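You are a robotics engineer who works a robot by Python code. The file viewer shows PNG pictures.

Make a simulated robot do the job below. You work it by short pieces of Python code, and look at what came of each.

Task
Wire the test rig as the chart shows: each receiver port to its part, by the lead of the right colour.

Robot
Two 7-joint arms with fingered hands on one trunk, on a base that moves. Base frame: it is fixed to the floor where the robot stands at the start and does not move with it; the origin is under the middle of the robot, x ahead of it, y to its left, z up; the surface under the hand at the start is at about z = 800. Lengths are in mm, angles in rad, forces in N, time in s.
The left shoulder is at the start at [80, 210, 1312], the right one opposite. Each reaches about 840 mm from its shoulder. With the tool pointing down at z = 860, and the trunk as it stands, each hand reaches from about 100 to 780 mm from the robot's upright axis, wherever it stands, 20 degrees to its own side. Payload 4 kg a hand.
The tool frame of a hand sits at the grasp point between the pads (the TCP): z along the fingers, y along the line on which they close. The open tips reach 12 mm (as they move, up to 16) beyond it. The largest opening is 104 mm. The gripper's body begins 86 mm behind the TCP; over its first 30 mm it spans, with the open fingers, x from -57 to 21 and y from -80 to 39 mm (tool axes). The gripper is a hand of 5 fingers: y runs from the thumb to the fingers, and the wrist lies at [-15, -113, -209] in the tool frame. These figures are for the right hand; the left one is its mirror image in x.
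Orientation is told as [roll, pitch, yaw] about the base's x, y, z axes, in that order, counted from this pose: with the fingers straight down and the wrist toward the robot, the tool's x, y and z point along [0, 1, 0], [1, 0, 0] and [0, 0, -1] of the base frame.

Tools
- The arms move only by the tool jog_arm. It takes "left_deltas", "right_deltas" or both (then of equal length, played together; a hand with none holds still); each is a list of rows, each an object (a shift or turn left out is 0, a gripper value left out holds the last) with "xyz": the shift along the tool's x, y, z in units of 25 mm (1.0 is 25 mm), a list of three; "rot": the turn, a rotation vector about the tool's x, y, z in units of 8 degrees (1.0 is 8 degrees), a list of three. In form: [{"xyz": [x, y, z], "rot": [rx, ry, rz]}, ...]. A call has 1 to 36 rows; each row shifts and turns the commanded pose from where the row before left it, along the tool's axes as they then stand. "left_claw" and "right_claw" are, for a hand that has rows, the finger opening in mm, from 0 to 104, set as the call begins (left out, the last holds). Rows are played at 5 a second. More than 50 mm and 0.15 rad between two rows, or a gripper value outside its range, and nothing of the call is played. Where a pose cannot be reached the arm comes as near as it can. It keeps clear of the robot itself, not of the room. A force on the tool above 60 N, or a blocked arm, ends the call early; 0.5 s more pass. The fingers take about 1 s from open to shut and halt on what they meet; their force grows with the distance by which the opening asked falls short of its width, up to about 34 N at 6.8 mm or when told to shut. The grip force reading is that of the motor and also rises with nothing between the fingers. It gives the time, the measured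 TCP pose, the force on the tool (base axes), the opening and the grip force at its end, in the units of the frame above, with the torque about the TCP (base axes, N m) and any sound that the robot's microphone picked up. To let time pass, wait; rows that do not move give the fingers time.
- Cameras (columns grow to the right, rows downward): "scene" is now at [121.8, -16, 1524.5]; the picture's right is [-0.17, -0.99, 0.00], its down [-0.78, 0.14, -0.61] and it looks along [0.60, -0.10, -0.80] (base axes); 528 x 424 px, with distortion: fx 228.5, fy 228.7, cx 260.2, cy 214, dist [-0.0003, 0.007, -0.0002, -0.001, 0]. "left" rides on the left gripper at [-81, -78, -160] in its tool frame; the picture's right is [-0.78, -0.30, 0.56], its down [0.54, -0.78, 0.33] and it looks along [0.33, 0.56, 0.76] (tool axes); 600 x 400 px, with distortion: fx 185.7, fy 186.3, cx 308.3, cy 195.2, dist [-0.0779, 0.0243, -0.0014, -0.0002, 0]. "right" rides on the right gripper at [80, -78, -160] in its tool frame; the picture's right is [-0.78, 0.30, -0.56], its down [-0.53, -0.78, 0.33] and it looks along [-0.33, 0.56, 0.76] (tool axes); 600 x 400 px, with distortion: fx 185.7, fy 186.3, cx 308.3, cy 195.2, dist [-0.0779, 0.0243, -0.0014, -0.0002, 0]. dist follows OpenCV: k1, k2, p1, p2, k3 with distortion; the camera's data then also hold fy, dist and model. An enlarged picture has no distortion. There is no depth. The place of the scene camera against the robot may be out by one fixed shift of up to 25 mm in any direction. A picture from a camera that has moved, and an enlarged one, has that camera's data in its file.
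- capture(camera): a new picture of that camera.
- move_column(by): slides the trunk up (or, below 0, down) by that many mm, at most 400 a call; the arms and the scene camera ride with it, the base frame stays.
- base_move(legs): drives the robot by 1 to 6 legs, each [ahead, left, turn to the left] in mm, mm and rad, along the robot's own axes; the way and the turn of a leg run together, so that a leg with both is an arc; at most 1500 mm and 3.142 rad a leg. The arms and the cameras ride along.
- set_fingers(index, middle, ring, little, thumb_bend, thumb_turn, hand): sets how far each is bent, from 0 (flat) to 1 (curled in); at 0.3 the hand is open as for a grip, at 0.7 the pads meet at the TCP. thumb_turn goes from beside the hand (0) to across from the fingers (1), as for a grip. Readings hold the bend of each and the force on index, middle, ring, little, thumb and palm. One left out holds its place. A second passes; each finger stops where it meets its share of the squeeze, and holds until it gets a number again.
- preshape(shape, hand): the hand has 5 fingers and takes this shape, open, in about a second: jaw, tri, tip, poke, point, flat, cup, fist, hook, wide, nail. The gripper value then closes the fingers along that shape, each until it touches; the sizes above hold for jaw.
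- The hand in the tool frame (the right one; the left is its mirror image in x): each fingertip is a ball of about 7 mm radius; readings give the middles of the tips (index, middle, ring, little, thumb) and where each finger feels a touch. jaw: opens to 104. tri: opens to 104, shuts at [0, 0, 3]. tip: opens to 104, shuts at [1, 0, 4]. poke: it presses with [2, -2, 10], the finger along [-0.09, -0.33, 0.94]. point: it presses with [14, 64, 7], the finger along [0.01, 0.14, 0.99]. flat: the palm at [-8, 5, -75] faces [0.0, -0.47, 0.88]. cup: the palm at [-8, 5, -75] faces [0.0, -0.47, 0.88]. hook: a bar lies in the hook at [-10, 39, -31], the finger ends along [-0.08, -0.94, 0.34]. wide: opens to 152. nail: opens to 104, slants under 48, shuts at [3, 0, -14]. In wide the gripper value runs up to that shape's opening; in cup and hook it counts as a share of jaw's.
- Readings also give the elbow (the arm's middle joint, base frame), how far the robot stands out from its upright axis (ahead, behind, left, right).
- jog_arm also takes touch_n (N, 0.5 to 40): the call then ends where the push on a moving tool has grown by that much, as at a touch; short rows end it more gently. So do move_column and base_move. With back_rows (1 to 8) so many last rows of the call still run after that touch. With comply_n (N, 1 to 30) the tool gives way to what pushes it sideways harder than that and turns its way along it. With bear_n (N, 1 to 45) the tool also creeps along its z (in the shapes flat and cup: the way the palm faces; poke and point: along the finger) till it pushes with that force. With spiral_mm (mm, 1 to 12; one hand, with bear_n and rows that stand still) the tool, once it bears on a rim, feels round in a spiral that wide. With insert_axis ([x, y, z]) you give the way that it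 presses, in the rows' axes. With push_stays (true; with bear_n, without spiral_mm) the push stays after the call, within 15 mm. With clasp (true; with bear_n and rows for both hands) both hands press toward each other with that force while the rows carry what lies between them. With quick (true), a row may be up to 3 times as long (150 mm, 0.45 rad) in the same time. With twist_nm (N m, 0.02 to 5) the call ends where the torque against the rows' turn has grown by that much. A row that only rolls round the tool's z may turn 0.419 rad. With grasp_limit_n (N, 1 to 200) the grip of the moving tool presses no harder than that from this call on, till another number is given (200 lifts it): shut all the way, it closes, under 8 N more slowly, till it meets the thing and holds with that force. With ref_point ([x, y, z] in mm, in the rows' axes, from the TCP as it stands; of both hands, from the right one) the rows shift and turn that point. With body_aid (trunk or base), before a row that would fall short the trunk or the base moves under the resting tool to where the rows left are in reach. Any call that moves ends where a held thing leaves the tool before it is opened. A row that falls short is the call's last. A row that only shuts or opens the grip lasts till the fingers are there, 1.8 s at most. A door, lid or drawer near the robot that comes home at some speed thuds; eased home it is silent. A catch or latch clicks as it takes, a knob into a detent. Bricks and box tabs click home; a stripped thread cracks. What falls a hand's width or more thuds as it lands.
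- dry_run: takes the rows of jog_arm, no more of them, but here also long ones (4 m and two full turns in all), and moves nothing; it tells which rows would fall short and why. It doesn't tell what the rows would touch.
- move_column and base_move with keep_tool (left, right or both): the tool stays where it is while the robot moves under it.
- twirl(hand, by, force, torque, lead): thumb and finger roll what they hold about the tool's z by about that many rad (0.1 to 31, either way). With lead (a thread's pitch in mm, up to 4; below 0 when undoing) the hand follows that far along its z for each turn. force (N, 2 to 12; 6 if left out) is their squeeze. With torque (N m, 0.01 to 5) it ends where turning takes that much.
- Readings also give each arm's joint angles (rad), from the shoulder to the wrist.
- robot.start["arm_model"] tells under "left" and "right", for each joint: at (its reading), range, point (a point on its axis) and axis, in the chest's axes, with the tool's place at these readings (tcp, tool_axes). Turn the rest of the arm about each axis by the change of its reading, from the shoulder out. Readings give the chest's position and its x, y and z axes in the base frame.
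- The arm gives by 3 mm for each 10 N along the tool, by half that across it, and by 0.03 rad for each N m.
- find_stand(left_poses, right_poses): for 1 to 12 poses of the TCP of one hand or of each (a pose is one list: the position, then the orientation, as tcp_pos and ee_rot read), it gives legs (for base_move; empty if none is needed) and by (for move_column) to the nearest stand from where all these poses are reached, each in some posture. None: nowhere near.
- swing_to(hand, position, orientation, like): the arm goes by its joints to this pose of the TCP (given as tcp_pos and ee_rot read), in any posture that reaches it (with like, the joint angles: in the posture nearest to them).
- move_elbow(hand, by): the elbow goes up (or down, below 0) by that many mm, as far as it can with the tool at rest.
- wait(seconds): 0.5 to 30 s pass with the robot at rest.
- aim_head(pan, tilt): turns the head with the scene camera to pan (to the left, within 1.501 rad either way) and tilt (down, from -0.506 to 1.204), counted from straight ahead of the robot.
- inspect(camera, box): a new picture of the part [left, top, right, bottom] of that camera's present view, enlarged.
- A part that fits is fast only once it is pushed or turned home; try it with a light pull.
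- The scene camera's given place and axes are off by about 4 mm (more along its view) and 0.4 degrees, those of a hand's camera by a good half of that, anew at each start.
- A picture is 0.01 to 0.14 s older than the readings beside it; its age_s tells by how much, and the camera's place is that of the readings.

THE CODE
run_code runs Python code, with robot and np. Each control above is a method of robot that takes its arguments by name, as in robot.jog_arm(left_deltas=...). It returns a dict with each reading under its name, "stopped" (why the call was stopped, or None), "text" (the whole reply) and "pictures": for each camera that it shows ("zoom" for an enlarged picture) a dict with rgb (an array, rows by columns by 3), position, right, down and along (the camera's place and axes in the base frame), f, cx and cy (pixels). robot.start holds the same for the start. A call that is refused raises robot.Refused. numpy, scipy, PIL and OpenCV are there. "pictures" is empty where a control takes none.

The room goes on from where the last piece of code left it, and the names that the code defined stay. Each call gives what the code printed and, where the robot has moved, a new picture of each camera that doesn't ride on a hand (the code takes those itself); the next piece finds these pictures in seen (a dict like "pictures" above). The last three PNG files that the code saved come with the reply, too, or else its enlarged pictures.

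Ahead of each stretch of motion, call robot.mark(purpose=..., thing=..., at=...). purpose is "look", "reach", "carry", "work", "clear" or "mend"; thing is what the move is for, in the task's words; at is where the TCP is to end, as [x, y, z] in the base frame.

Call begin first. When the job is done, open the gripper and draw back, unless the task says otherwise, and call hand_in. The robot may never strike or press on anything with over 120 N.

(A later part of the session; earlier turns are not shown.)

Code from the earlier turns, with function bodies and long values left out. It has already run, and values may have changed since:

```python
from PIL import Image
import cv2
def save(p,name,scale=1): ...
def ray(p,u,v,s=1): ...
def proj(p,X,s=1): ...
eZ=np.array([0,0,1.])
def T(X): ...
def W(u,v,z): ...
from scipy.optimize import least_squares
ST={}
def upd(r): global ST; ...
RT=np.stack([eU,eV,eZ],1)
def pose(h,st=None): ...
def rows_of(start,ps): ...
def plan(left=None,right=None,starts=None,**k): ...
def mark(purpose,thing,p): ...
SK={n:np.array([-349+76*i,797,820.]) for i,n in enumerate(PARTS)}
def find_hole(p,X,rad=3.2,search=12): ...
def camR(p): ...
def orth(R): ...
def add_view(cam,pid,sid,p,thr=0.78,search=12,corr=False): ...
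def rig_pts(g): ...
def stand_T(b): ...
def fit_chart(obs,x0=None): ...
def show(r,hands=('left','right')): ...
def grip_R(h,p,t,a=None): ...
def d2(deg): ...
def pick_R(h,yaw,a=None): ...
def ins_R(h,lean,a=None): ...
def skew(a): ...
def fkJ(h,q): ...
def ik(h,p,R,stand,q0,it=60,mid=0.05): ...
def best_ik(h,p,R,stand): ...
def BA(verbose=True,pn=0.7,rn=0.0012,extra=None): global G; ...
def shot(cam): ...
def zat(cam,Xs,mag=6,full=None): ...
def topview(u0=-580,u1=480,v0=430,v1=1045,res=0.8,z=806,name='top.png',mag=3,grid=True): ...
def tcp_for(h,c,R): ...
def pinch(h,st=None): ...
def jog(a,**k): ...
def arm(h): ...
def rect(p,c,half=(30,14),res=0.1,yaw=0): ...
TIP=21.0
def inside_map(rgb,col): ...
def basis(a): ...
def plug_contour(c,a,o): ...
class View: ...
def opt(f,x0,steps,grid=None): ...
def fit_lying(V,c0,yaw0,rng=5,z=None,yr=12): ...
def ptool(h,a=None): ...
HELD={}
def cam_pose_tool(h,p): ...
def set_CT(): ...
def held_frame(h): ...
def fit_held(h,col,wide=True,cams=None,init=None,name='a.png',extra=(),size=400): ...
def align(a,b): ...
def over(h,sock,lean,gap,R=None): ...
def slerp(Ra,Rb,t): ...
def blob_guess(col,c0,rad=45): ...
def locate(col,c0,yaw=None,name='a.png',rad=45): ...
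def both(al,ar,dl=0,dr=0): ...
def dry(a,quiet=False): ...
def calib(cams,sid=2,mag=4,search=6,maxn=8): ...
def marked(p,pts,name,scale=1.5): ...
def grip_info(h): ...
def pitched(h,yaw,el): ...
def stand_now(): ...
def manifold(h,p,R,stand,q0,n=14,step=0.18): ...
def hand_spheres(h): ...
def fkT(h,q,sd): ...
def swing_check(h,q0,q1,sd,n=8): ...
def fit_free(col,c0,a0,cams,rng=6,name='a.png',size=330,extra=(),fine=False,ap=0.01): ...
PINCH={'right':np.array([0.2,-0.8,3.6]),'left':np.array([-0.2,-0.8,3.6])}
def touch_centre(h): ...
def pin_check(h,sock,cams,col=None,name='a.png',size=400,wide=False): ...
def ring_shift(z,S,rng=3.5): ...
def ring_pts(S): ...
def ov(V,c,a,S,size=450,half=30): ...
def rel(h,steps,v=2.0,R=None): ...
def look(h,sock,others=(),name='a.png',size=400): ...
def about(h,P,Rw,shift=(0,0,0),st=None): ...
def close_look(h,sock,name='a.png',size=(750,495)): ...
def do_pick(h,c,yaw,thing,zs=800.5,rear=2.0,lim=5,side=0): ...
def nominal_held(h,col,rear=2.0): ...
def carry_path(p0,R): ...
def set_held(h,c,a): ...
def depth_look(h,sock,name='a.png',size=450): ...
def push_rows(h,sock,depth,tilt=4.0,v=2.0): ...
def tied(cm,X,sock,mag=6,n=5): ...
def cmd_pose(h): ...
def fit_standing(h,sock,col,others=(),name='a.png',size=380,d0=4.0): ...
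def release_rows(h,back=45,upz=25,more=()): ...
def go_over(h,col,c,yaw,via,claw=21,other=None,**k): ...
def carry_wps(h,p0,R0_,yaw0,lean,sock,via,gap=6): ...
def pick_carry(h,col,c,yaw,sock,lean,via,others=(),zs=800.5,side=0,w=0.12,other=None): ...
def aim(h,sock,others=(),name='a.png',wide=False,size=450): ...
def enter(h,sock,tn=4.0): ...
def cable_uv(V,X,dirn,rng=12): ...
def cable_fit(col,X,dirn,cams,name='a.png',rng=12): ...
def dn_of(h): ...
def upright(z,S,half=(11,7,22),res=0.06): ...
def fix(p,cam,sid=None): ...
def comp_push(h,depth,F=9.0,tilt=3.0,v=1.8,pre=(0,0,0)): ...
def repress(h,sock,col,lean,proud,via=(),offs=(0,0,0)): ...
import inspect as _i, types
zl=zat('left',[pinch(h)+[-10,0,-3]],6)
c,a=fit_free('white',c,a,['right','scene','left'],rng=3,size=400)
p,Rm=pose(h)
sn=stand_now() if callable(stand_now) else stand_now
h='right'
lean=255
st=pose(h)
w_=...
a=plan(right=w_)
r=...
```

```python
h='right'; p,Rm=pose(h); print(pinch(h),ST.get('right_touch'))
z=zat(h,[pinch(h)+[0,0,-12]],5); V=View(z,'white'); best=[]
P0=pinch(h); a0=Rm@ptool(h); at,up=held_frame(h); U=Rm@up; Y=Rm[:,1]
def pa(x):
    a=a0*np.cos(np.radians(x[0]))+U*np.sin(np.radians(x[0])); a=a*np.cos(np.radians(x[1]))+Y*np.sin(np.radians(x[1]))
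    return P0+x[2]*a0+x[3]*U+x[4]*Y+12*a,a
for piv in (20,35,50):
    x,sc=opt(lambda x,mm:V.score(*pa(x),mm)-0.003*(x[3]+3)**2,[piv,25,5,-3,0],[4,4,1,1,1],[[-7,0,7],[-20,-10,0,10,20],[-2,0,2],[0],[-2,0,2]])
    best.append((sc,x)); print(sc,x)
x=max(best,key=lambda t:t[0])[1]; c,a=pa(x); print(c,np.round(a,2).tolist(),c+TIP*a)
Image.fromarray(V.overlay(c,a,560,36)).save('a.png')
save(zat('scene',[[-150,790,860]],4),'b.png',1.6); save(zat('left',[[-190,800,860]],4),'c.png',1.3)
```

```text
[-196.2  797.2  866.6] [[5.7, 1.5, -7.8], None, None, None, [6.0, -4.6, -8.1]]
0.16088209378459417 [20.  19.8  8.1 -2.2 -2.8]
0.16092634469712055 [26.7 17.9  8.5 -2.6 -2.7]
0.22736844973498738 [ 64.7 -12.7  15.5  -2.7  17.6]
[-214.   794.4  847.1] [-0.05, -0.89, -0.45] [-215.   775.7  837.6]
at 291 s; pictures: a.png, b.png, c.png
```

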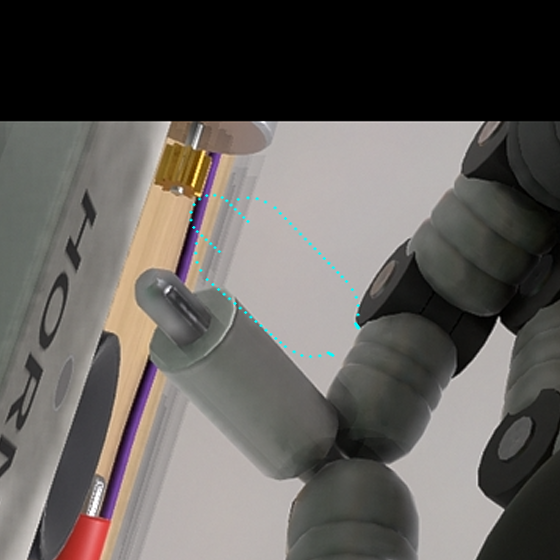

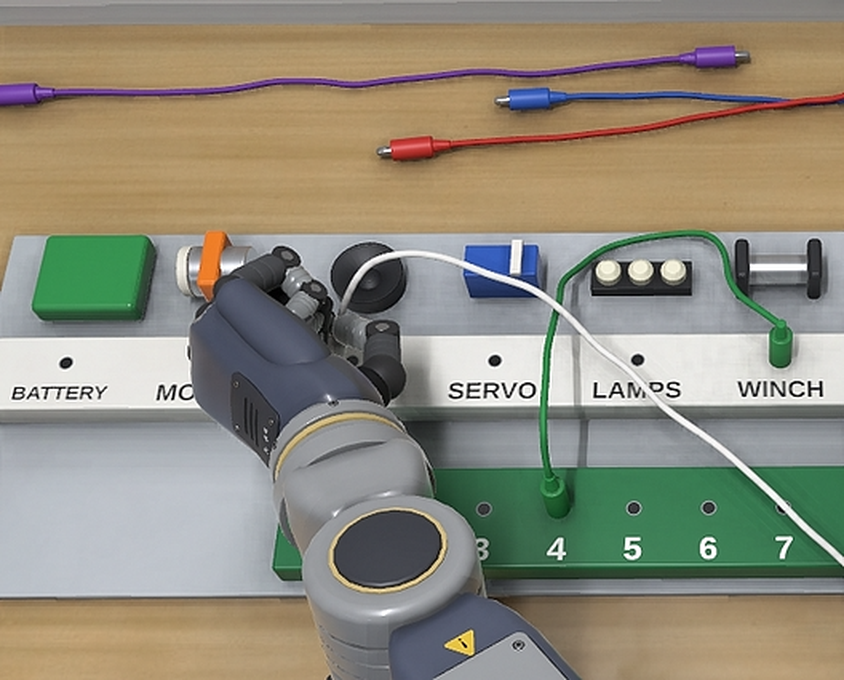

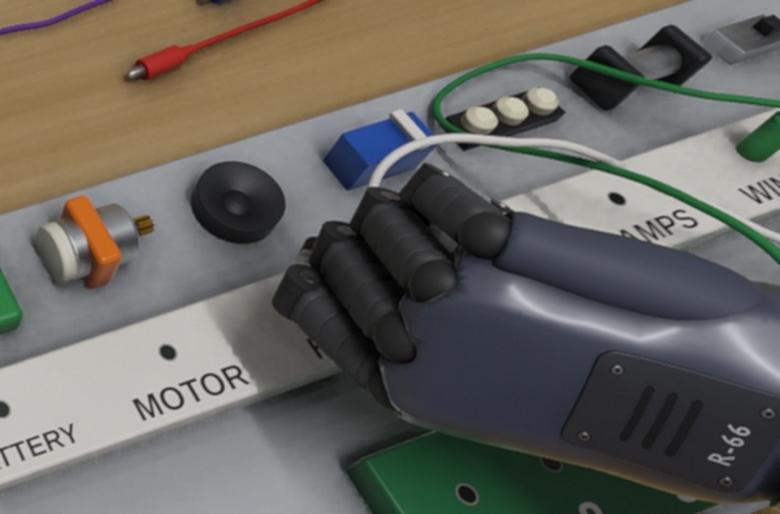

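```python
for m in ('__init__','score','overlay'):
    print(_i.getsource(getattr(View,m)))
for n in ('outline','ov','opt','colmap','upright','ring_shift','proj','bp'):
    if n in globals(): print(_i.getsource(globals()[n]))
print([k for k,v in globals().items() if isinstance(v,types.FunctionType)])
z=zat(h,[pinch(h)+[-5,0,-18]],6); save(z,'a.png',1.5); print(z['rgb'].shape)
```

```text
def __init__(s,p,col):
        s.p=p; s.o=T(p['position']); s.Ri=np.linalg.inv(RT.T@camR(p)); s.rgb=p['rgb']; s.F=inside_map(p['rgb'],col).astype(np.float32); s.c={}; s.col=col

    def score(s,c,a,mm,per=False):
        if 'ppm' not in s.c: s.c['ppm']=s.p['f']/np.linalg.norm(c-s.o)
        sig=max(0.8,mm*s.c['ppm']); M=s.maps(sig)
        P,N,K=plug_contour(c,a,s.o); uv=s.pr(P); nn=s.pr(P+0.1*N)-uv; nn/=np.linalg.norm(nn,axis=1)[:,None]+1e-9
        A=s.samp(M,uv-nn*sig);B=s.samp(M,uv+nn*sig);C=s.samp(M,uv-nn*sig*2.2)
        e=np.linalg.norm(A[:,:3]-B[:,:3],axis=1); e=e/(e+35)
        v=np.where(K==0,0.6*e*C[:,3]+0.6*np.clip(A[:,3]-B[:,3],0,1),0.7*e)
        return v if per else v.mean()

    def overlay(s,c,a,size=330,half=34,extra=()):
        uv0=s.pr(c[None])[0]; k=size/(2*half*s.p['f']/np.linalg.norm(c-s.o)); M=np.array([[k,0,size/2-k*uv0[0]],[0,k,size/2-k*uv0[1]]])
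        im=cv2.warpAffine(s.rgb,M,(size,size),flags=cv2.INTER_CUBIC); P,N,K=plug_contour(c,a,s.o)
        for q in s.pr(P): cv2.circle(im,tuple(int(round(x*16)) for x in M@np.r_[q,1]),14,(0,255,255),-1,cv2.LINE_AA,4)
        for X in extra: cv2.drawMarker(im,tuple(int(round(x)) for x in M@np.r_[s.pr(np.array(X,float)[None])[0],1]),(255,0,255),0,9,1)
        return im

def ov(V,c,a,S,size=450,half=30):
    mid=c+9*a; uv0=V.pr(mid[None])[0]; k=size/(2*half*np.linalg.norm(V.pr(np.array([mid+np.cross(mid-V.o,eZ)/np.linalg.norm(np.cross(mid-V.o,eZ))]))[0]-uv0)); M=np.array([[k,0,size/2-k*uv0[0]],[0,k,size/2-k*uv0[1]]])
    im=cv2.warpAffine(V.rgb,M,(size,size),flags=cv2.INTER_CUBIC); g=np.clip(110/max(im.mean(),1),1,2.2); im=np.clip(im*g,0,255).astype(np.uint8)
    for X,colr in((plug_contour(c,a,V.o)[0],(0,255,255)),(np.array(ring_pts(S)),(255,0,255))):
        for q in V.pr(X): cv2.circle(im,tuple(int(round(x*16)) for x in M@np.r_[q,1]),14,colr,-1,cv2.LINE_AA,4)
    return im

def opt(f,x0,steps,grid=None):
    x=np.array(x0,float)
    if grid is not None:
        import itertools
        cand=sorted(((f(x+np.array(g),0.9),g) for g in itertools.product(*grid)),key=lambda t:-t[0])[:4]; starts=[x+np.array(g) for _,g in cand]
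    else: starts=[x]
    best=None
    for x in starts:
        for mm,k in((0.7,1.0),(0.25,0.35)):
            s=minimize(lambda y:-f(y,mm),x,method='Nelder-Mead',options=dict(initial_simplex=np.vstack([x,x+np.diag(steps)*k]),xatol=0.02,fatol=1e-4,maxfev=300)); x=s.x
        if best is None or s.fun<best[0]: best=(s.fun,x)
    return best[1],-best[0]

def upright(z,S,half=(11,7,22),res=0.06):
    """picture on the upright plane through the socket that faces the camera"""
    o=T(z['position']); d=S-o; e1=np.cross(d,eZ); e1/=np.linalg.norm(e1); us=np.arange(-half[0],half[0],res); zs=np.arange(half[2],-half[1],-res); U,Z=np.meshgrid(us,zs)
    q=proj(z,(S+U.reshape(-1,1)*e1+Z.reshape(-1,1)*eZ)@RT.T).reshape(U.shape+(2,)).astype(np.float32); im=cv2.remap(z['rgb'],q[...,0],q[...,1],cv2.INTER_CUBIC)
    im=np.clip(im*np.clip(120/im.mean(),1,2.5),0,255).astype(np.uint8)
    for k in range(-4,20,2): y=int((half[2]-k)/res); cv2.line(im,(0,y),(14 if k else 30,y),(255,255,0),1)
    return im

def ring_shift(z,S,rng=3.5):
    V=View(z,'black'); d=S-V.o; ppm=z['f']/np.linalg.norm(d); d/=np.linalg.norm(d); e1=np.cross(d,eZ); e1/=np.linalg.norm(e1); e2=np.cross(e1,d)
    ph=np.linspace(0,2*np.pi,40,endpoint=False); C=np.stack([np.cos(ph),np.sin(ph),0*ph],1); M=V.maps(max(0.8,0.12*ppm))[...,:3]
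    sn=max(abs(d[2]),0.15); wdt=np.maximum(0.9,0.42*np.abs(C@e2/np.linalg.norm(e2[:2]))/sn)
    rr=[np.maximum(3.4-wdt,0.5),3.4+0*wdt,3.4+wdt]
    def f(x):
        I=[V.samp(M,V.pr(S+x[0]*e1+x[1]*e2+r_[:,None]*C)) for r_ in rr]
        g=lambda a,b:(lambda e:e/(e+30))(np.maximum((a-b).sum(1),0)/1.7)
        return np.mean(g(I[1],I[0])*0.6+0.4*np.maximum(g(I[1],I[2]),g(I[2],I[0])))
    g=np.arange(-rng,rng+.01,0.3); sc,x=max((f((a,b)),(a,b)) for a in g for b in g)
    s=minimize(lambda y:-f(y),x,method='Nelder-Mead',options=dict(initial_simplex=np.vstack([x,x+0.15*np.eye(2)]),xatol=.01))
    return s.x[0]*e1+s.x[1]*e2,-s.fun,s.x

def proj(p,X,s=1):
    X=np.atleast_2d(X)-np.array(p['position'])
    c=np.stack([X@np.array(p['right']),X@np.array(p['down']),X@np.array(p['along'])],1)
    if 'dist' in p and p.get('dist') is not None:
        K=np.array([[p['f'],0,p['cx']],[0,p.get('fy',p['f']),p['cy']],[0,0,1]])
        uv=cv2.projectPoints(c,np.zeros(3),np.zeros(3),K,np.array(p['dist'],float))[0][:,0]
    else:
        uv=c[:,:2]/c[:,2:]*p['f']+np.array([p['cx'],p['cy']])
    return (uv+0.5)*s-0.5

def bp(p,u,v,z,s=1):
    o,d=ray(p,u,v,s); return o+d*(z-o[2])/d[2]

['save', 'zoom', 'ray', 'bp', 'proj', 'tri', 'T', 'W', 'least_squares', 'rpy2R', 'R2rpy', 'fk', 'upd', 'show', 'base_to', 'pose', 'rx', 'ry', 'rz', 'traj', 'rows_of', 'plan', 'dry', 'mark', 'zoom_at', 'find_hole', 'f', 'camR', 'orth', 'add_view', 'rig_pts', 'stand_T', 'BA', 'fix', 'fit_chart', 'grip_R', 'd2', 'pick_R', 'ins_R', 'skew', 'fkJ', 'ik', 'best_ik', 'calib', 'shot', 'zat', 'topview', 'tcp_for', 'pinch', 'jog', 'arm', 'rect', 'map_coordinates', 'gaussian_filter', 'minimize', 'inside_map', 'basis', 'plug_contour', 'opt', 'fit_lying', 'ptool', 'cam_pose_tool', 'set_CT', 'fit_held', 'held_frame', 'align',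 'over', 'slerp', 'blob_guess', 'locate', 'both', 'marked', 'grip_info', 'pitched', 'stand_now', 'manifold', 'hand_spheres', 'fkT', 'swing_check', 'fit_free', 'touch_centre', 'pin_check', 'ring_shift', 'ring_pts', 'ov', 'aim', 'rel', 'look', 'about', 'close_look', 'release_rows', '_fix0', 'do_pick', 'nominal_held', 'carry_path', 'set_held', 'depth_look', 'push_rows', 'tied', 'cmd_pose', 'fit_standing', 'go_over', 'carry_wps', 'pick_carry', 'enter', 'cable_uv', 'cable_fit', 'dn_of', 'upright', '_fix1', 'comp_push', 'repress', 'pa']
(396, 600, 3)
at 291 s; pictures: a.png
```

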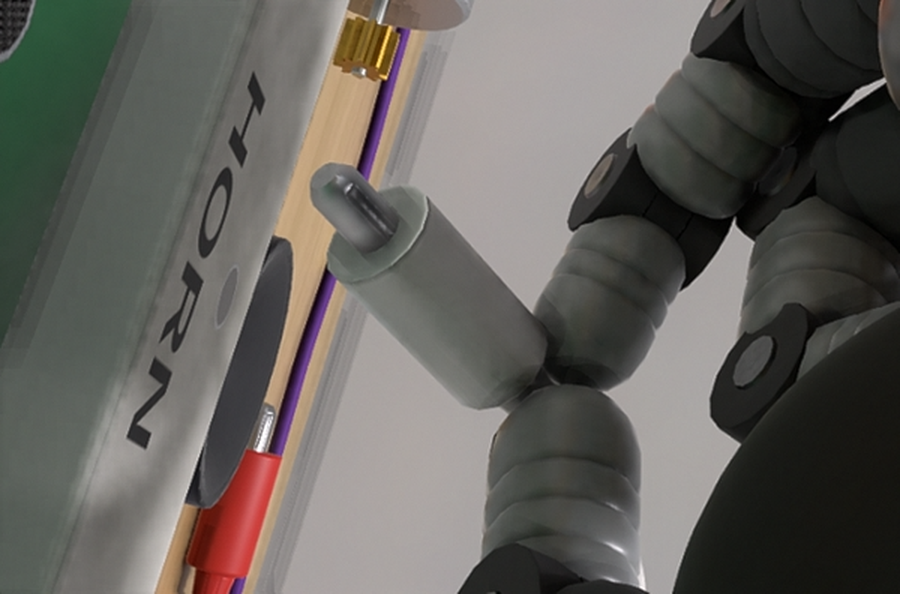

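```python
class EView(View):
    def score(s,c,a,mm,per=False):
        if 'ppm' not in s.c: s.c['ppm']=s.p['f']/np.linalg.norm(c-s.o)
        sig=max(0.8,mm*s.c['ppm']); M=s.maps(sig)
        P,N,K=plug_contour(c,a,s.o); uv=s.pr(P); nn=s.pr(P+0.1*N)-uv; nn/=np.linalg.norm(nn,axis=1)[:,None]+1e-9
        e=np.linalg.norm(s.samp(M,uv-nn*sig)[:,:3]-s.samp(M,uv+nn*sig)[:,:3],axis=1); return np.mean(e/(e+20))
p,Rm=pose(h); cm=p+Rm@np.array([5.85,-1.5,-8.0])
def axis_of(x): a=np.array([np.tan(np.radians(x[3])),np.tan(np.radians(x[4])),-1]); return a/np.linalg.norm(a)
def res(x):
    a=axis_of(x); s=x[:3]
    return np.r_[(proj(z,np.array([W(*s),W(*(s+24*a)),W(*(s+30.5*a))]),1.5)-np.array([[500,362],[378,235],[337,190]])).ravel()/3,(s-cm)/2.0]
x=least_squares(res,np.r_[cm,-30,-30]).x; print(x,cm,res(x))
V=EView(z,'white')
for dd in (-3,0,3):
    ry_=x[:3]-V.o; ry_/=np.linalg.norm(ry_); e1,e2=basis(ry_)[1:]
    def pa2(y): a=axis_of([0,0,0,y[2],y[3]]); return x[:3]+dd*ry_+y[0]*e1+y[1]*e2+12*a,a
    y,sc=opt(lambda y,mm:V.score(*pa2(y),mm),[0,0,x[3],x[4]],[.7,.7,2,3]); c,a=pa2(y); print(dd,y,round(sc,3),'ball centre',c+18.5*a-SK['HORN'],np.round(a,2).tolist())
    if dd==0: C0=(c,a); Image.fromarray(V.overlay(c,a,560,30)).save('a.png')
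```

```text
[-195.8  800.3  854.7  -23.8  -49.5] [-194.4  800.9  860.7] [ 0.6  0.4 -0.6 -1.   0.5  0.8 -0.7 -0.3 -3. ]
-3 [ -0.1   0.2 -23.5 -50. ] 0.649 ball centre [ -7.5 -26.   13.4] [-0.27, -0.74, -0.62]
0 [ -0.1   0.  -23.9 -47.6] 0.646 ball centre [ -8.5 -22.1  12.6] [-0.29, -0.71, -0.65]
3 [ -0.1  -0.1 -24.3 -44.9] 0.635 ball centre [ -9.5 -18.1  11.7] [-0.3, -0.67, -0.67]
at 291 s; pictures: a.png
```

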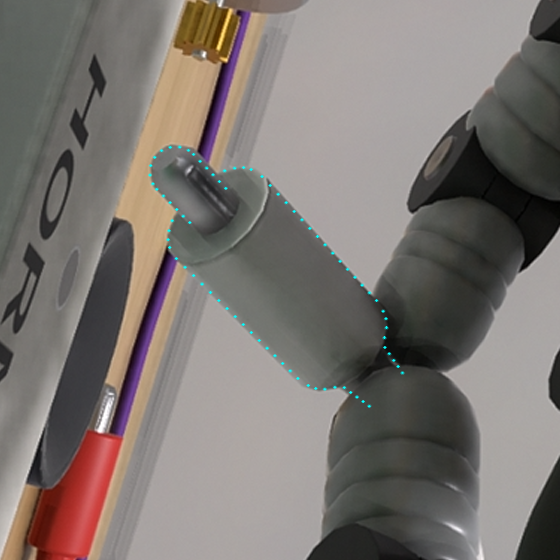

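```python
h='right'; set_held(h,*C0); H=HELD[h]; print(H)
R1=pitched(h,205,-35); a1=R1@H['a']; ah=a1.copy(); ah[2]=0; ah/=np.linalg.norm(ah); R2=align(a1,ah*0.99-0.12*eZ)@R1; print(np.round(a1,2),np.degrees(np.arctan2(ah[1],ah[0])),np.round(R2,2))
c=np.array([-215,595,812.]); tg=c-R2@H['c']; p,Rm=pose(h)
Rmid=slerp(Rm,R2,0.45)
w_=[(p+[0,-8,40],Rm,20),(tcp_for(h,[-205,690,915],Rmid),Rmid,34),(tg+[0,0,35],R2,30),(tg,R2,12)]
a=plan(right=w_); print(len(a['right_deltas']),tg+R2@PINCH[h])
if dry(a,True):
    mark('mend','white lead',tg); r=jog(a); grip_info(h); arm(h)
    V=EView(zat(h,[c],5),'white'); p,Rm=pose(h); Image.fromarray(V.overlay(p+Rm@H['c'],Rm@H['a'],500,40)).save('a.png')
    save(zat('left',[c],6),'b.png',1.3)
```

```text
{'col': 'white', 'c': array([ 22.9,  -0.2, -10.2]), 'a': array([ 0.9,  0. , -0.4]), 'tie': array([0.7, 0.3, 0.9]), 'off': array([-2.2, -1.2,  6.1])}
[-0.9 -0.4  0.3] -157.6212105705937 [[-0.8 -0.4  0.4]
 [-0.4  0.9  0.2]
 [-0.5 -0.  -0.9]]
16 [-200.5  601.8  825. ]
t 294.8 stopped: None
  right T [-190.7  604.7  812.4] rot [-0.485, 0.024, 0.171] F [0.4 0.4 0.2] w 0.0 gf 4.7
 grip right: w 0.0 f [3.7, 0.1, 0.0, 0.0, 3.6, 0.0] sep 14.5 | idx tip[  4.    4.6 -14.1] al 6.3 dn 3.3 y -3.3 ang 45 | thb tip[  2.9  -9.9 -14.1] al 7.0 dn 3.6 y 4.8 ang 37
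  right q [1.29, -0.76, -1.98, 0.85, -1.52, -1.11, 0.75] elbow [  25.9  311.9 1071.3]
at 295 s; pictures: scene, a.png, b.png
```

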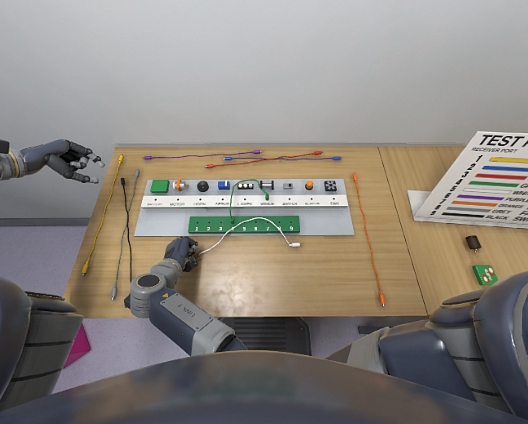

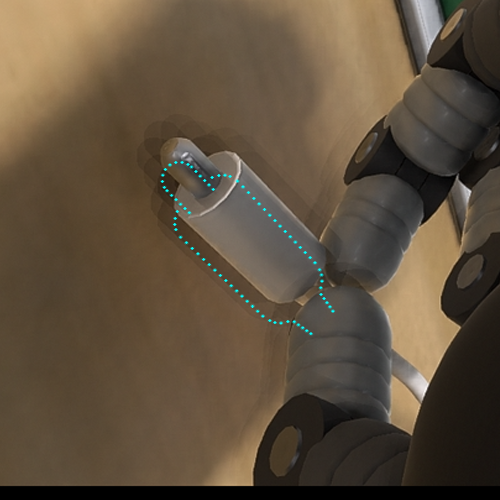

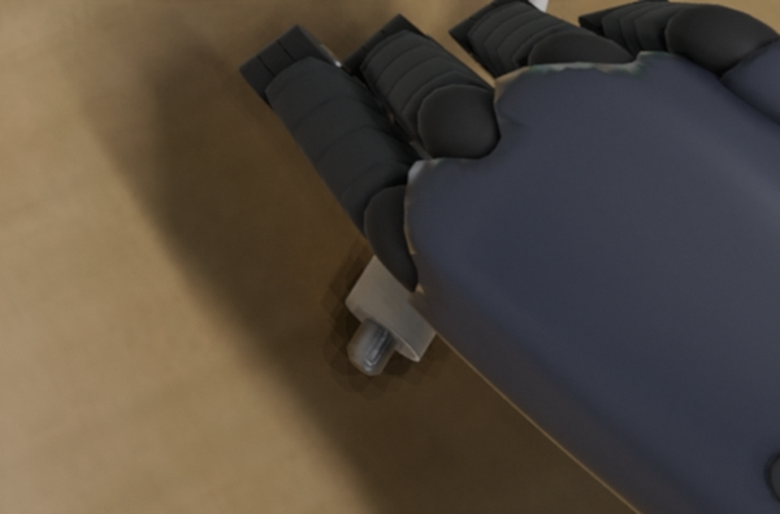

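```python
h='right'
r=jog(rel(h,[((0,0,-9),3)]),touch_n=1.5); grip_info(h); print(pinch(h))
c=np.array([-215,596,806.7]); yaw=202; R=pick_R(h,yaw); tg=tcp_for(h,c+[0,0,20],R); st=cmd_pose(h); p,Rm=pose(h)
a=plan(right=[(p+[0,0,0.5],Rm,0.25),(p+[0,0,9],Rm,8),(tcp_for(h,pinch(h)+[-6,-2,12],slerp(Rm,R,0.5)),slerp(Rm,R,0.5)),(tg,R,16)],starts={h:st},sm=1.5,w=0.14)
mark('mend','white lead',tg); r=jog(a,right_claw=21); grip_info(h); arm(h)
V=View(zat(h,[c],5),'white'); c2,y2,sc=fit_lying(V,c,yaw,8,z=806.7,yr=18); print(c2,y2,sc,pinch(h)); Image.fromarray(V.overlay(c2,d2(y2),450,45)).save('a.png')
```

```text
t 296.6 stopped: None
  right T [-193.4  605.1  804.1] rot [-0.485, 0.024, 0.173] F [-0.2 -0.1  0. ] w 0.0 gf 5.1
 grip right: w 0.0 f [3.7, 0.1, 0.1, 0.0, 3.6, 0.0] sep 14.5 | idx tip[  4.    4.6 -14.1] al 5.7 dn 4.0 y -3.6 ang 48 | thb tip[  2.9  -9.9 -14.1] al 6.5 dn 2.9 y 5.1 ang 30
[-201.5  601.3  815.5]
t 300.8 stopped: None
  right T [-218.8  595.3  812.7] rot [0.523, -0.003, 0.125] F [ 0.2 -0.7  0.6] w 21.0 gf 0.2
 grip right: w 21.0 f [0.0, 0.0, 0.0, 0.1, 0.0, 0.0] sep 35.6
  right q [1.03, -0.31, -1.8, 1.35, -0.13, -0.64, 0.51] elbow [ 150.7  322.6 1009.2]
[-225.4  591.8  806.7] 232.1095354540488 0.4229004687849706 [-214.2  596.9  826.4]
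at 301 s; pictures: scene, a.png
```

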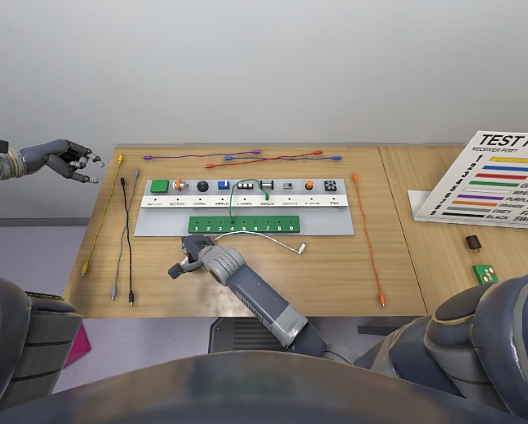

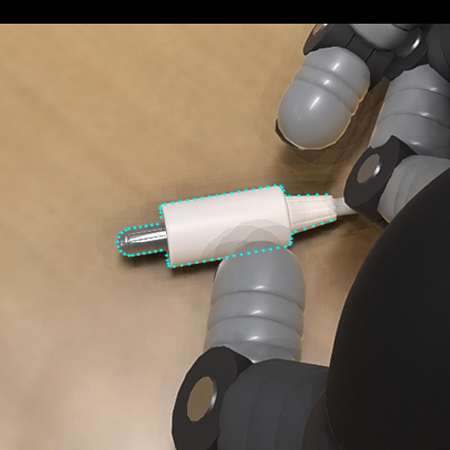

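```python
def nail_pick(h,c,yaw,thing,zs=800.5,rear=3.0,lim=5,side=0):
    R=pick_R(h,yaw); g=np.array(c,float)-rear*d2(yaw)+side*R[:,1]; g[2]=zs+9.0
    mark('reach',thing,tcp_for(h,g,R))
    r=robot.jog_arm(**plan(**{h:[(tcp_for(h,g+[0,0,11],R),R,9),(tcp_for(h,g,R),R,4.5)]},sm=1,w=0.13),touch_n=7); upd(r)
    print(' down: pinch',pinch(h),r[h+'_finger forces'],r.get(h+'_touch'))
    if r['stopped'] or r[h+'_finger forces'][0]>2.5: show(r,[h]); return False
    dn=(pose(h)[1].T@-eZ).tolist()
    r=robot.jog_arm(**{h+'_deltas':[{}]*6,h+'_claw':0},grasp_limit_n=lim,bear_n=3,insert_axis=dn); upd(r); print(' shut: pinch',pinch(h)); grip_info(h)
    return r[h+'_finger forces'][0]>2
h='right'
if nail_pick(h,c2,y2,'white lead'):
    st=cmd_pose(h); p=pose(h)[0]; R=st[1]; mark('carry','white lead to HORN',p+[0,3,24])
    r=jog(plan(right=[(p+[0,0,10],R,6),(p+[0,3,24],R,10)],starts={h:st},sm=1)); grip_info(h); print(r.get('right_touch'),r['right_fingertips'])
    c,a=fit_free('white',pinch(h)+3*d2(y2)+[0,0,-1.5],d2(y2),['right','left'],rng=3,size=450)
    p,Rm=pose(h); print('in tool',Rm.T@(c-p),np.round(Rm.T@a,3).tolist(),pinch(h))
topview(-420,400,430,900,0.8)
```

```text
down: pinch [-223.8  593.5  809.9] [0.0, 0.1, 0.1, 0.1, 0.0, 0.0] None
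 shut: pinch [-222.5  594.8  808.9]
 grip right: w 6.2 f [5.6, 0.0, 0.0, 0.1, 6.0, 0.1] sep 22.6 | idx tip[  4.1   8.9 -13.2] al 0.4 dn 2.7 y -4.1 ang 33 | thb tip[  2.8 -13.6 -14.7] al 1.2 dn 3.0 y 5.5 ang 29
t 307.5 stopped: None
  right T [-226.7  594.2  817.6] rot [0.529, -0.002, 0.651] F [-0.  -0.2  0.6] w 6.3 gf 4.7
 grip right: w 6.3 f [4.7, 0.0, 0.1, 0.0, 4.5, 0.0] sep 22.2 | idx tip[  3.8   8.5 -13.3] al 0.9 dn 3.0 y -4.8 ang 32 | thb tip[  2.8 -13.6 -14.7] al 0.1 dn 2.4 y 6.7 ang 19
[[3.1, 3.7, -10.2], None, None, None, [1.7, -6.9, -12.6]] [[3.8, 8.5, -13.3], [-8.7, -2.7, -57.6], [-24.8, -5.4, -63.6], [-36.2, -6.1, -68.2], [2.8, -13.6, -14.7]]
  white centre [-225.9  593.7  826.4] axis [-0.597, -0.803, -0.002] tip [-238.4  576.9  826.3] offs [ 0.3 -0.6] score 0.52
in tool [ 4.3 -0.9 -7.7] [0.862, -0.022, 0.506] [-223.4  597.9  831.3]
at 308 s; pictures: scene, a.png, top.png
```

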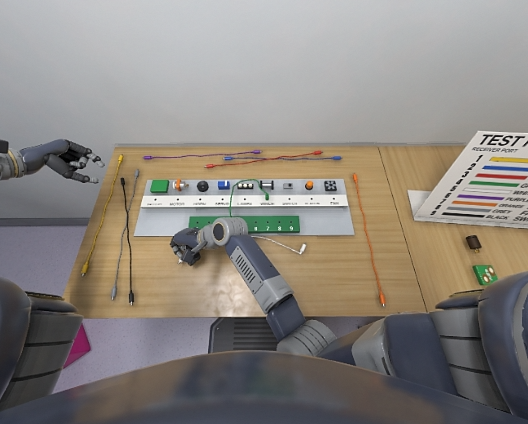

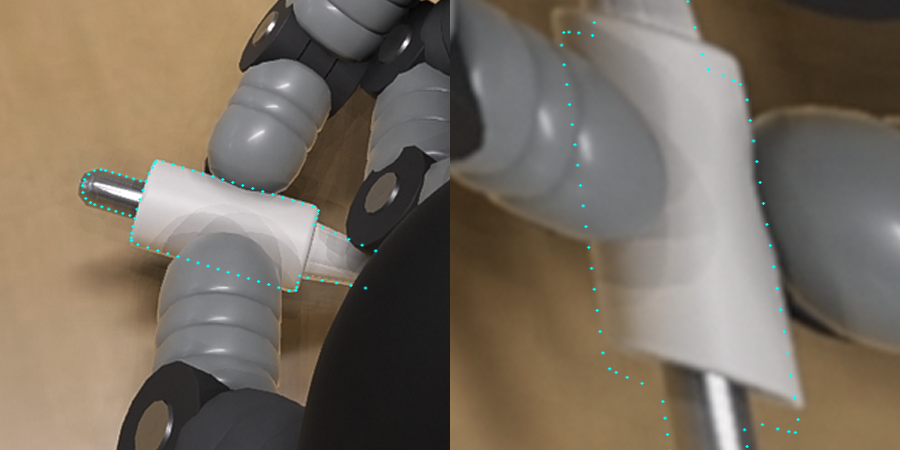

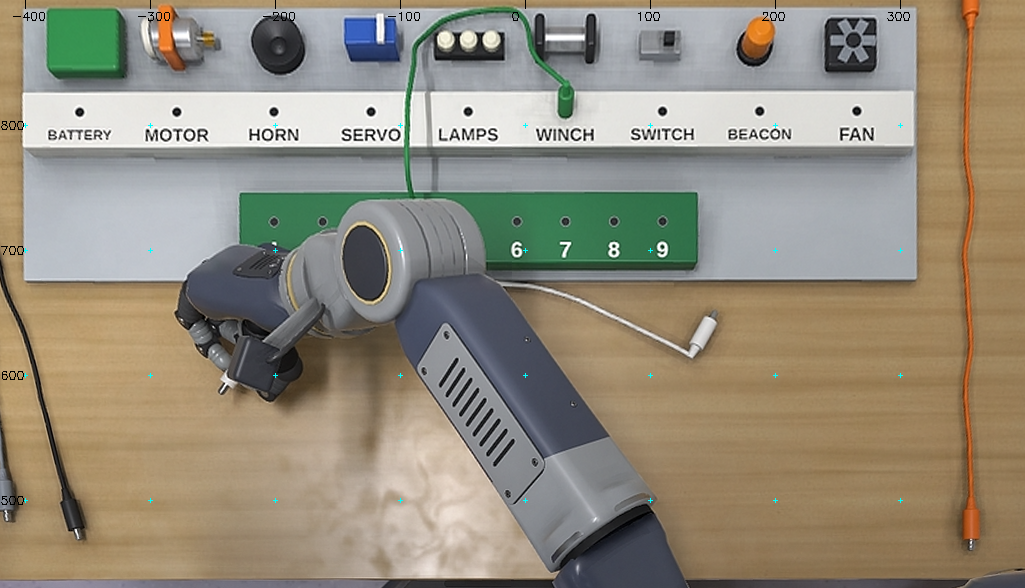

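```python
h='right'
r=jog({'right_deltas':[{}]*4},right_claw=0,grasp_limit_n=12); grip_info(h); print(r.get('right_touch'),r['right_fingertips'])
zl=zat('left',[pinch(h)+[0,0,-3]],6); save(zl,'b.png',1.5)
c,a=fit_free('white',c+[0,0,1.5],a,['right','scene','left'],rng=3,size=400)
p,Rm=pose(h); print('in tool',Rm.T@(c-p),np.round(Rm.T@a,3).tolist(),pinch(h))
```

```text
t 308.4 stopped: None
  right T [-226.7  594.3  817.8] rot [0.529, -0.004, 0.651] F [ 0.7 -0.1 -1. ] w 5.7 gf 5.7
 grip right: w 5.7 f [5.0, 0.0, 0.1, 0.0, 4.8, 0.0] sep 22.2 | idx tip[  3.8   8.5 -13.3] al -0.1 dn 4.2 y -4.3 ang 44 | thb tip[  2.8 -13.6 -14.7] al 1.8 dn 2.9 y 6.9 ang 23
[[1.6, 4.2, -9.7], None, None, None, [2.9, -6.7, -11.3]] [[3.8, 8.5, -13.3], [-8.3, -2.7, -58.2], [-24.9, -4.3, -65.1], [-37.4, -5.4, -69.6], [2.8, -13.6, -14.7]]
  white centre [-226.2  594.1  826.6] axis [-0.595, -0.804, 0.002] tip [-238.7  577.2  826.6] offs [-0.4 -1.1  0.4 -0.2] score 0.67
in tool [ 4.3 -0.5 -7.7] [0.864, -0.025, 0.503] [-223.4  598.   831.5]
at 308 s; pictures: scene, b.png, a.png
```

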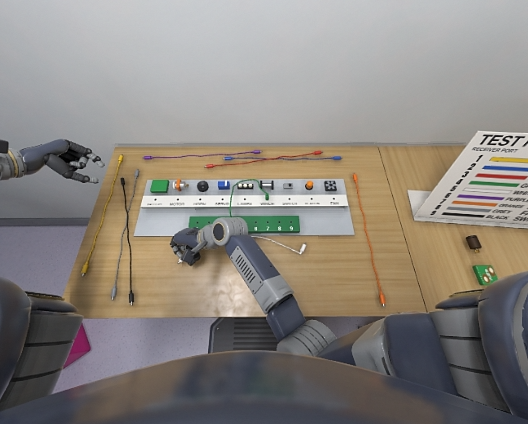

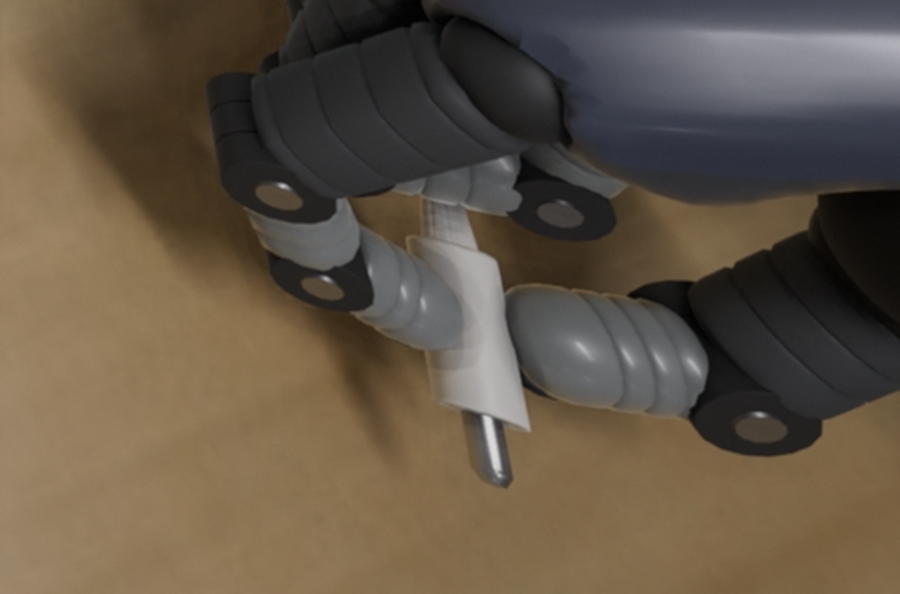

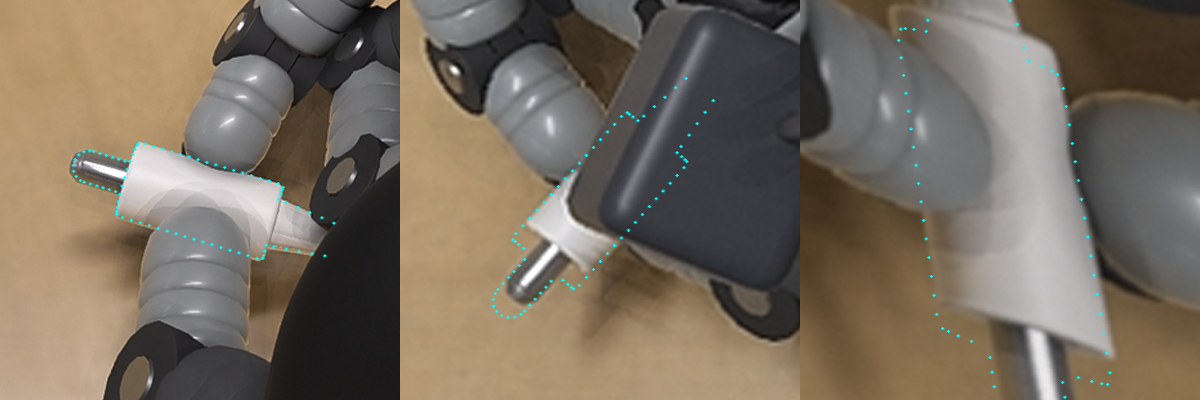

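```python
def fit_edges(c0,a0,cams,name='a.png',size=400,col='white',g=(-3,-1.5,0,1.5,3),fr=0.02,wts=None):
    a0,b1,b2=basis(np.array(a0,float)); Vs=[EView(zat(cm,[c0+8*a0],6 if cm!=cams[0] else 5),col) for cm in cams]
    ray_=c0-Vs[0].o; ray_/=np.linalg.norm(ray_); e1,e2=basis(ray_)[1:]
    def pa(x): a=a0+np.radians(x[3])*b1+np.radians(x[4])*b2; return c0+x[0]*ray_+x[1]*e1+x[2]*e2,a/np.linalg.norm(a)
    OB=[(RT.T@camR(V.p))[:,:2] for V in Vs[1:]]; n=2*len(OB)
    def f(x,mm):
        c,a=pa(x); s=Vs[0].score(c,a,mm)-0.0003*(x[3]**2+x[4]**2)
        for i,V in enumerate(Vs[1:]): s+=V.score(c+OB[i]@x[5+2*i:7+2*i],a,mm)-fr*np.sum(x[5+2*i:7+2*i]**2)
        return s
    x,sc=opt(f,np.zeros(5+n),[1,.5,.5,2,2]+[.5]*n,[np.arange(-6,6.1,1.5),[0],[0],[0],[0]]+[[0]]*n)
    c,a=pa(x); print('  edges: centre',c,'axis',np.round(a,3).tolist(),'x',x,'score %.2f'%sc)
    Image.fromarray(np.hstack([V.overlay(c+(OB[i-1]@x[3+2*i:5+2*i] if i else 0),a,size,32) for i,V in enumerate(Vs)])).save(name); return c,a
c,a=fit_edges(c,a,['right','scene','left'])
p,Rm=pose(h); ct=Rm.T@(c-p); at,up=held_frame(h); print('in tool',ct,np.round(Rm.T@a,3).tolist(),'along,up,y',(ct-PINCH[h])@at,(ct-PINCH[h])@up,ct[1])
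```

```text
edges: centre [-226.2  594.2  825.8] axis [-0.588, -0.809, 0.027] x [ 0.7  0.3  0.  -0.6 -1.4  0.1 -0.8  1.  -1.8] score 1.21
in tool [ 3.8 -0.5 -7. ] [0.876, -0.033, 0.481] along,up,y 4.666607146766861 -5.687280758527459 -0.45167476971211673
at 308 s; pictures: a.png
```

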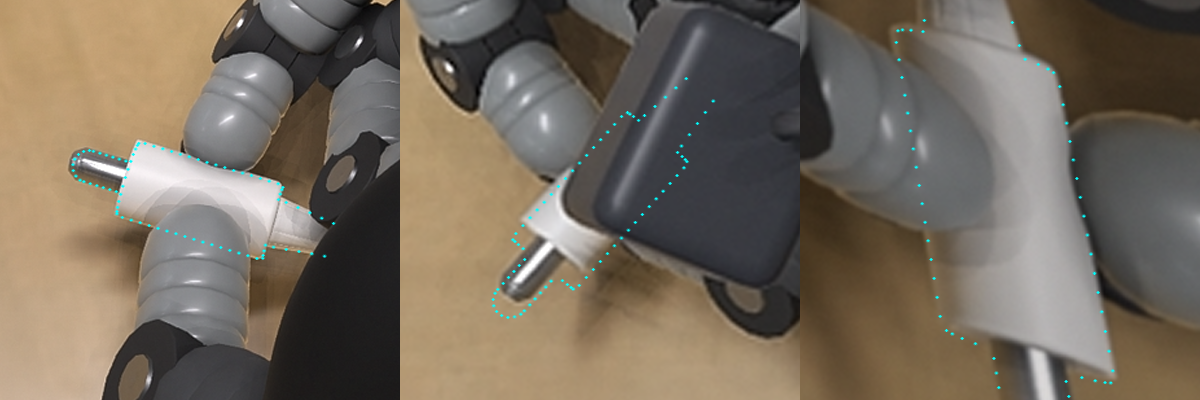

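```python
Zs={cm:zat(cm,[c+14*a],6) for cm in ('right','scene','left')}
ims=[];Ms={}
for cm,z in Zs.items():
    V=EView(z,'white'); uv0=V.pr((c+12*a)[None])[0]; half=20; size=420; k=size/(2*half*z['f']/np.linalg.norm(c-V.o)); M=np.array([[k,0,size/2-k*uv0[0]],[0,k,size/2-k*uv0[1]]]); Ms[cm]=M
    im=cv2.warpAffine(z['rgb'],M,(size,size),flags=cv2.INTER_CUBIC)
    for t in (12,18.5): cv2.drawMarker(im,tuple(int(round(x)) for x in M@np.r_[V.pr((c+t*a)[None])[0],1]),(255,0,255),0,7,1)
    ims.append(im)
Image.fromarray(np.hstack(ims)).save('a.png')
```

```text
at 308 s; pictures: a.png
```

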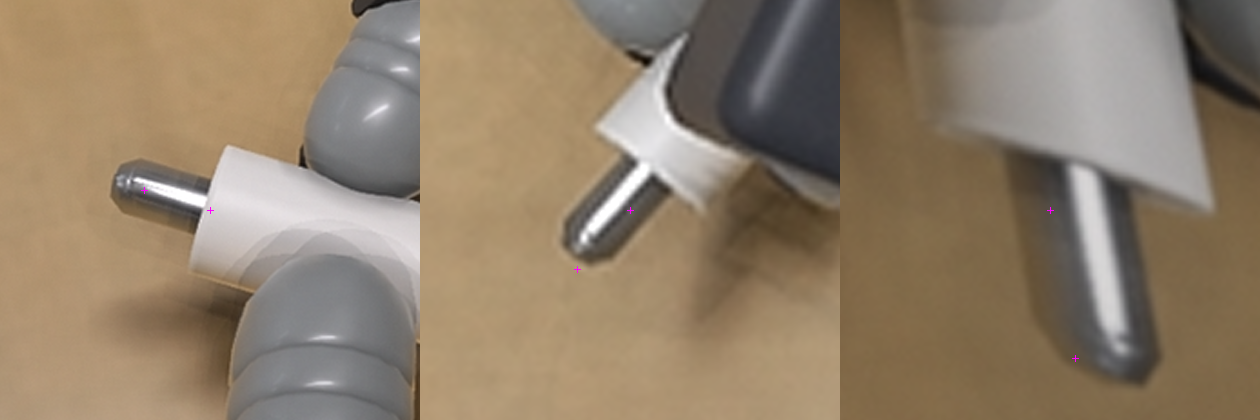

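```python
def tri_pts(d):
    A=np.zeros((3,3));b=np.zeros(3);rs=[]
    for cm,q in d.items():
        M=Ms[cm]; uv=(np.array(q,float)-M[:,2])/M[0,0]; o,dd=ray(Zs[cm],uv[0],uv[1]); o=T(o); dd=T(dd); dd/=np.linalg.norm(dd); P_=np.eye(3)-np.outer(dd,dd); w=3 if cm==h else 1; A+=w*P_; b+=w*P_@o; rs.append((P_,o))
    X=np.linalg.solve(A,b); return X,[round(float(np.linalg.norm(P_@(X-o))),2) for P_,o in rs]
B,rb=tri_pts(dict(right=(138,187),scene=(170,238),left=(260,335))); F_,rf=tri_pts(dict(right=(208,208),scene=(235,172),left=(235,160))); print(B,rb,F_,rf)
for X in (B,F_):
    ct=Rm.T@(X-p); print((ct-PINCH[h])@at,(ct-PINCH[h])@up,ct[1])
```

```text
[-236.2  579.4  828.5] [0.99, 2.14, 0.88] [-231.9  585.1  828.6] [1.27, 2.44, 1.43]
22.510396759587973 -3.077238189002692 -1.5929960447224125
15.338671524408877 -2.9654568082921697 -1.5269574430800903
at 308 s; pictures: none, as the robot has not moved
```

```python
def nail_held(h,col,rear=3.5):
    a0,up=held_frame(h); c_=PINCH[h]-3.0*up+rear*a0; c_[1]=-1.5; HELD[h]=dict(c=c_,a=a0,col=col)
h='right'; nail_held(h,'white',3.7); lean=255; st=pose(h)
w_=carry_wps(h,st[0],st[1],232,lean,'HORN',[([-215,630,875],0.3,-25),([-200,730,900],0.8,-72)],gap=5)[1:]
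a=plan(right=w_); print(len(a['right_deltas']))
if dry(a,True):
    mark('carry','white lead to HORN',w_[-1][0]); r=jog(a); grip_info(h); arm(h)
    if not r['stopped'] and ST['right_finger forces'][0]>1:
        _V=View; View=EView
        try: aim(h,'HORN',[],wide=True)
        finally: View=_V
save(shot('right'),'b.png',1.3)
```

```text
19
t 312.5 stopped: None
  right T [-195.3  811.9  848.4] rot [-1.05, 0.004, 1.052] F [ 0.1 -0.4 -0.5] w 5.6 gf 5.4
 grip right: w 5.6 f [4.0, 0.0, 0.0, 0.0, 4.1, 0.0] sep 22.2 | idx tip[  3.8   8.5 -13.3] al 0.2 dn 4.2 y -4.9 ang 40 | thb tip[  2.8 -13.6 -14.7] al 0.4 dn 2.3 y 5.7 ang 22
  right q [1.67, -0.61, -2.1, 0.87, -1.71, -0.25, 0.01] elbow [  53.4  387.3 1045.1]
  own tie [ 2.3 -0.1 -2.2] score 0.47
  fit along,up,y,pivot,yaw [ 0.8 -1.  -1.5  3.2 -0.6] [np.float64(0.59)] | tip - socket [-1.1 -0.2  7.7] tilt u,v deg [ 0.  -3.2]
at 313 s; pictures: scene, a.png, b.png
```

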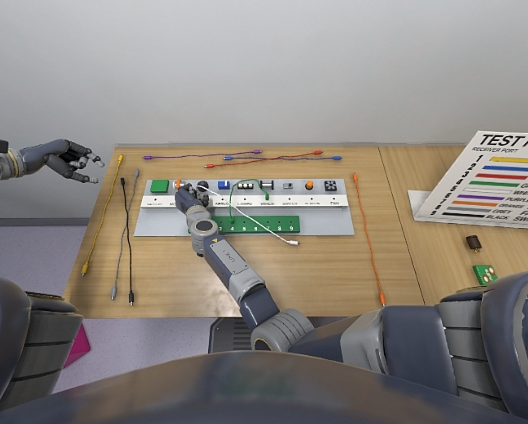

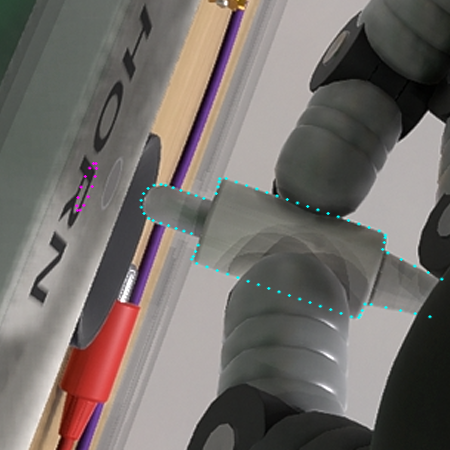

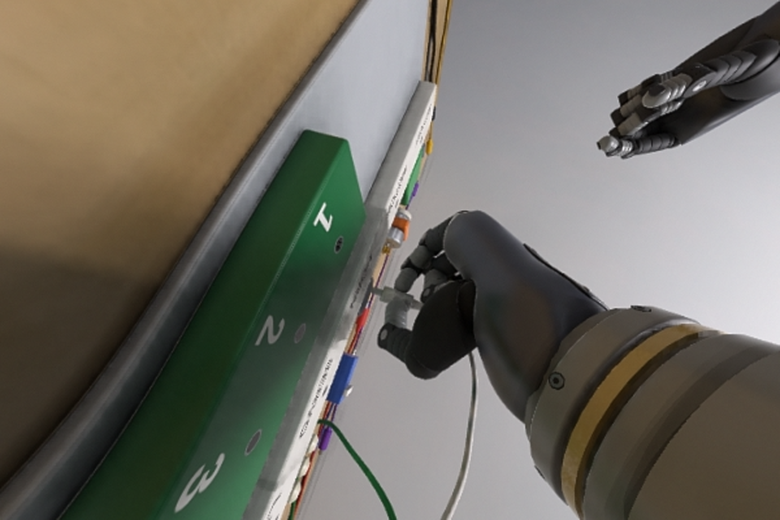

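```python
h='right'; S=SK['HORN']; z=zat(h,[S+[0,0,8]],6); im=upright(z,S,(14,7,24),0.04); cv2.line(im,(350,0),(350,60),(255,0,255),1); cv2.line(im,(350,700),(350,775),(255,0,255),1); Image.fromarray(im).save('a.png')
print(ring_shift(z,S,1.8))
```

```text
(array([0.7, 0.3, 0.8]), np.float64(0.3671582019224694), array([0.7, 0.8]))
at 313 s; pictures: a.png
```

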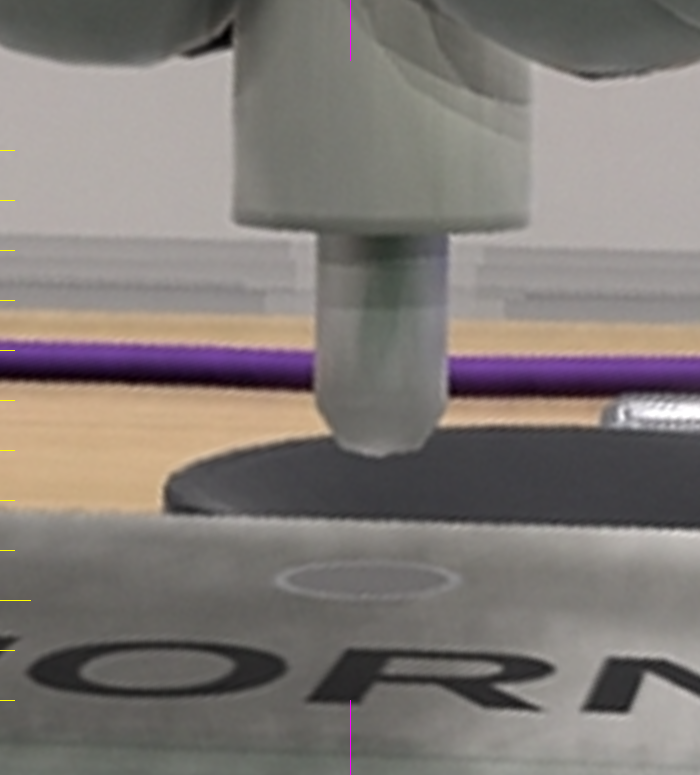

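```python
h='right'; o=T(z['position']); e1=np.cross(S-o,eZ); e1/=np.linalg.norm(e1); nail_held(h,'white',3.7); p,Rm=pose(h)
tip=p+Rm@(HELD[h]['c']+TIP*HELD[h]['a']); e2=np.cross(eZ,e1); print('nominal tip - S',tip-S,'depth',(tip-S)@e2)
HELD[h]['off']=0.5*e1+((tip-S)@e2)*e2+[0,0,5.0]; z0=p[2]
r=enter(h,'HORN',2.5); print(T(r['right_ft_force']))
z=zat(h,[S+[0,0,8]],6); Image.fromarray(upright(z,S,(14,7,30),0.06)).save('a.png')
```

```text
nominal tip - S [-0.4  0.4  6.2] depth 0.416429911470442
t 314.6 stopped: stopped in row 8 (right hand): the force on the tool changed by as much as was asked; the commanded pose now lies on the row's line, as far along as the tool got
  right T [-197.1  809.7  840.2] rot [-1.05, 0.005, 1.052] F [1.5 0.3 0. ] w 6.0 gf 7.5
 grip right: w 6.0 f [6.7, 0.1, 0.0, 0.0, 7.9, 0.1] sep 21.8 | idx tip[  3.9   8.6 -13.5] al -1.0 dn 4.9 y -4.8 ang 46 | thb tip[  2.9 -13.1 -14.7] al 1.3 dn 4.5 y 5.0 ang 42
  down 8.2 for a gap of 5.0
[1.5 0.3 0. ]
at 315 s; pictures: scene, a.png
```

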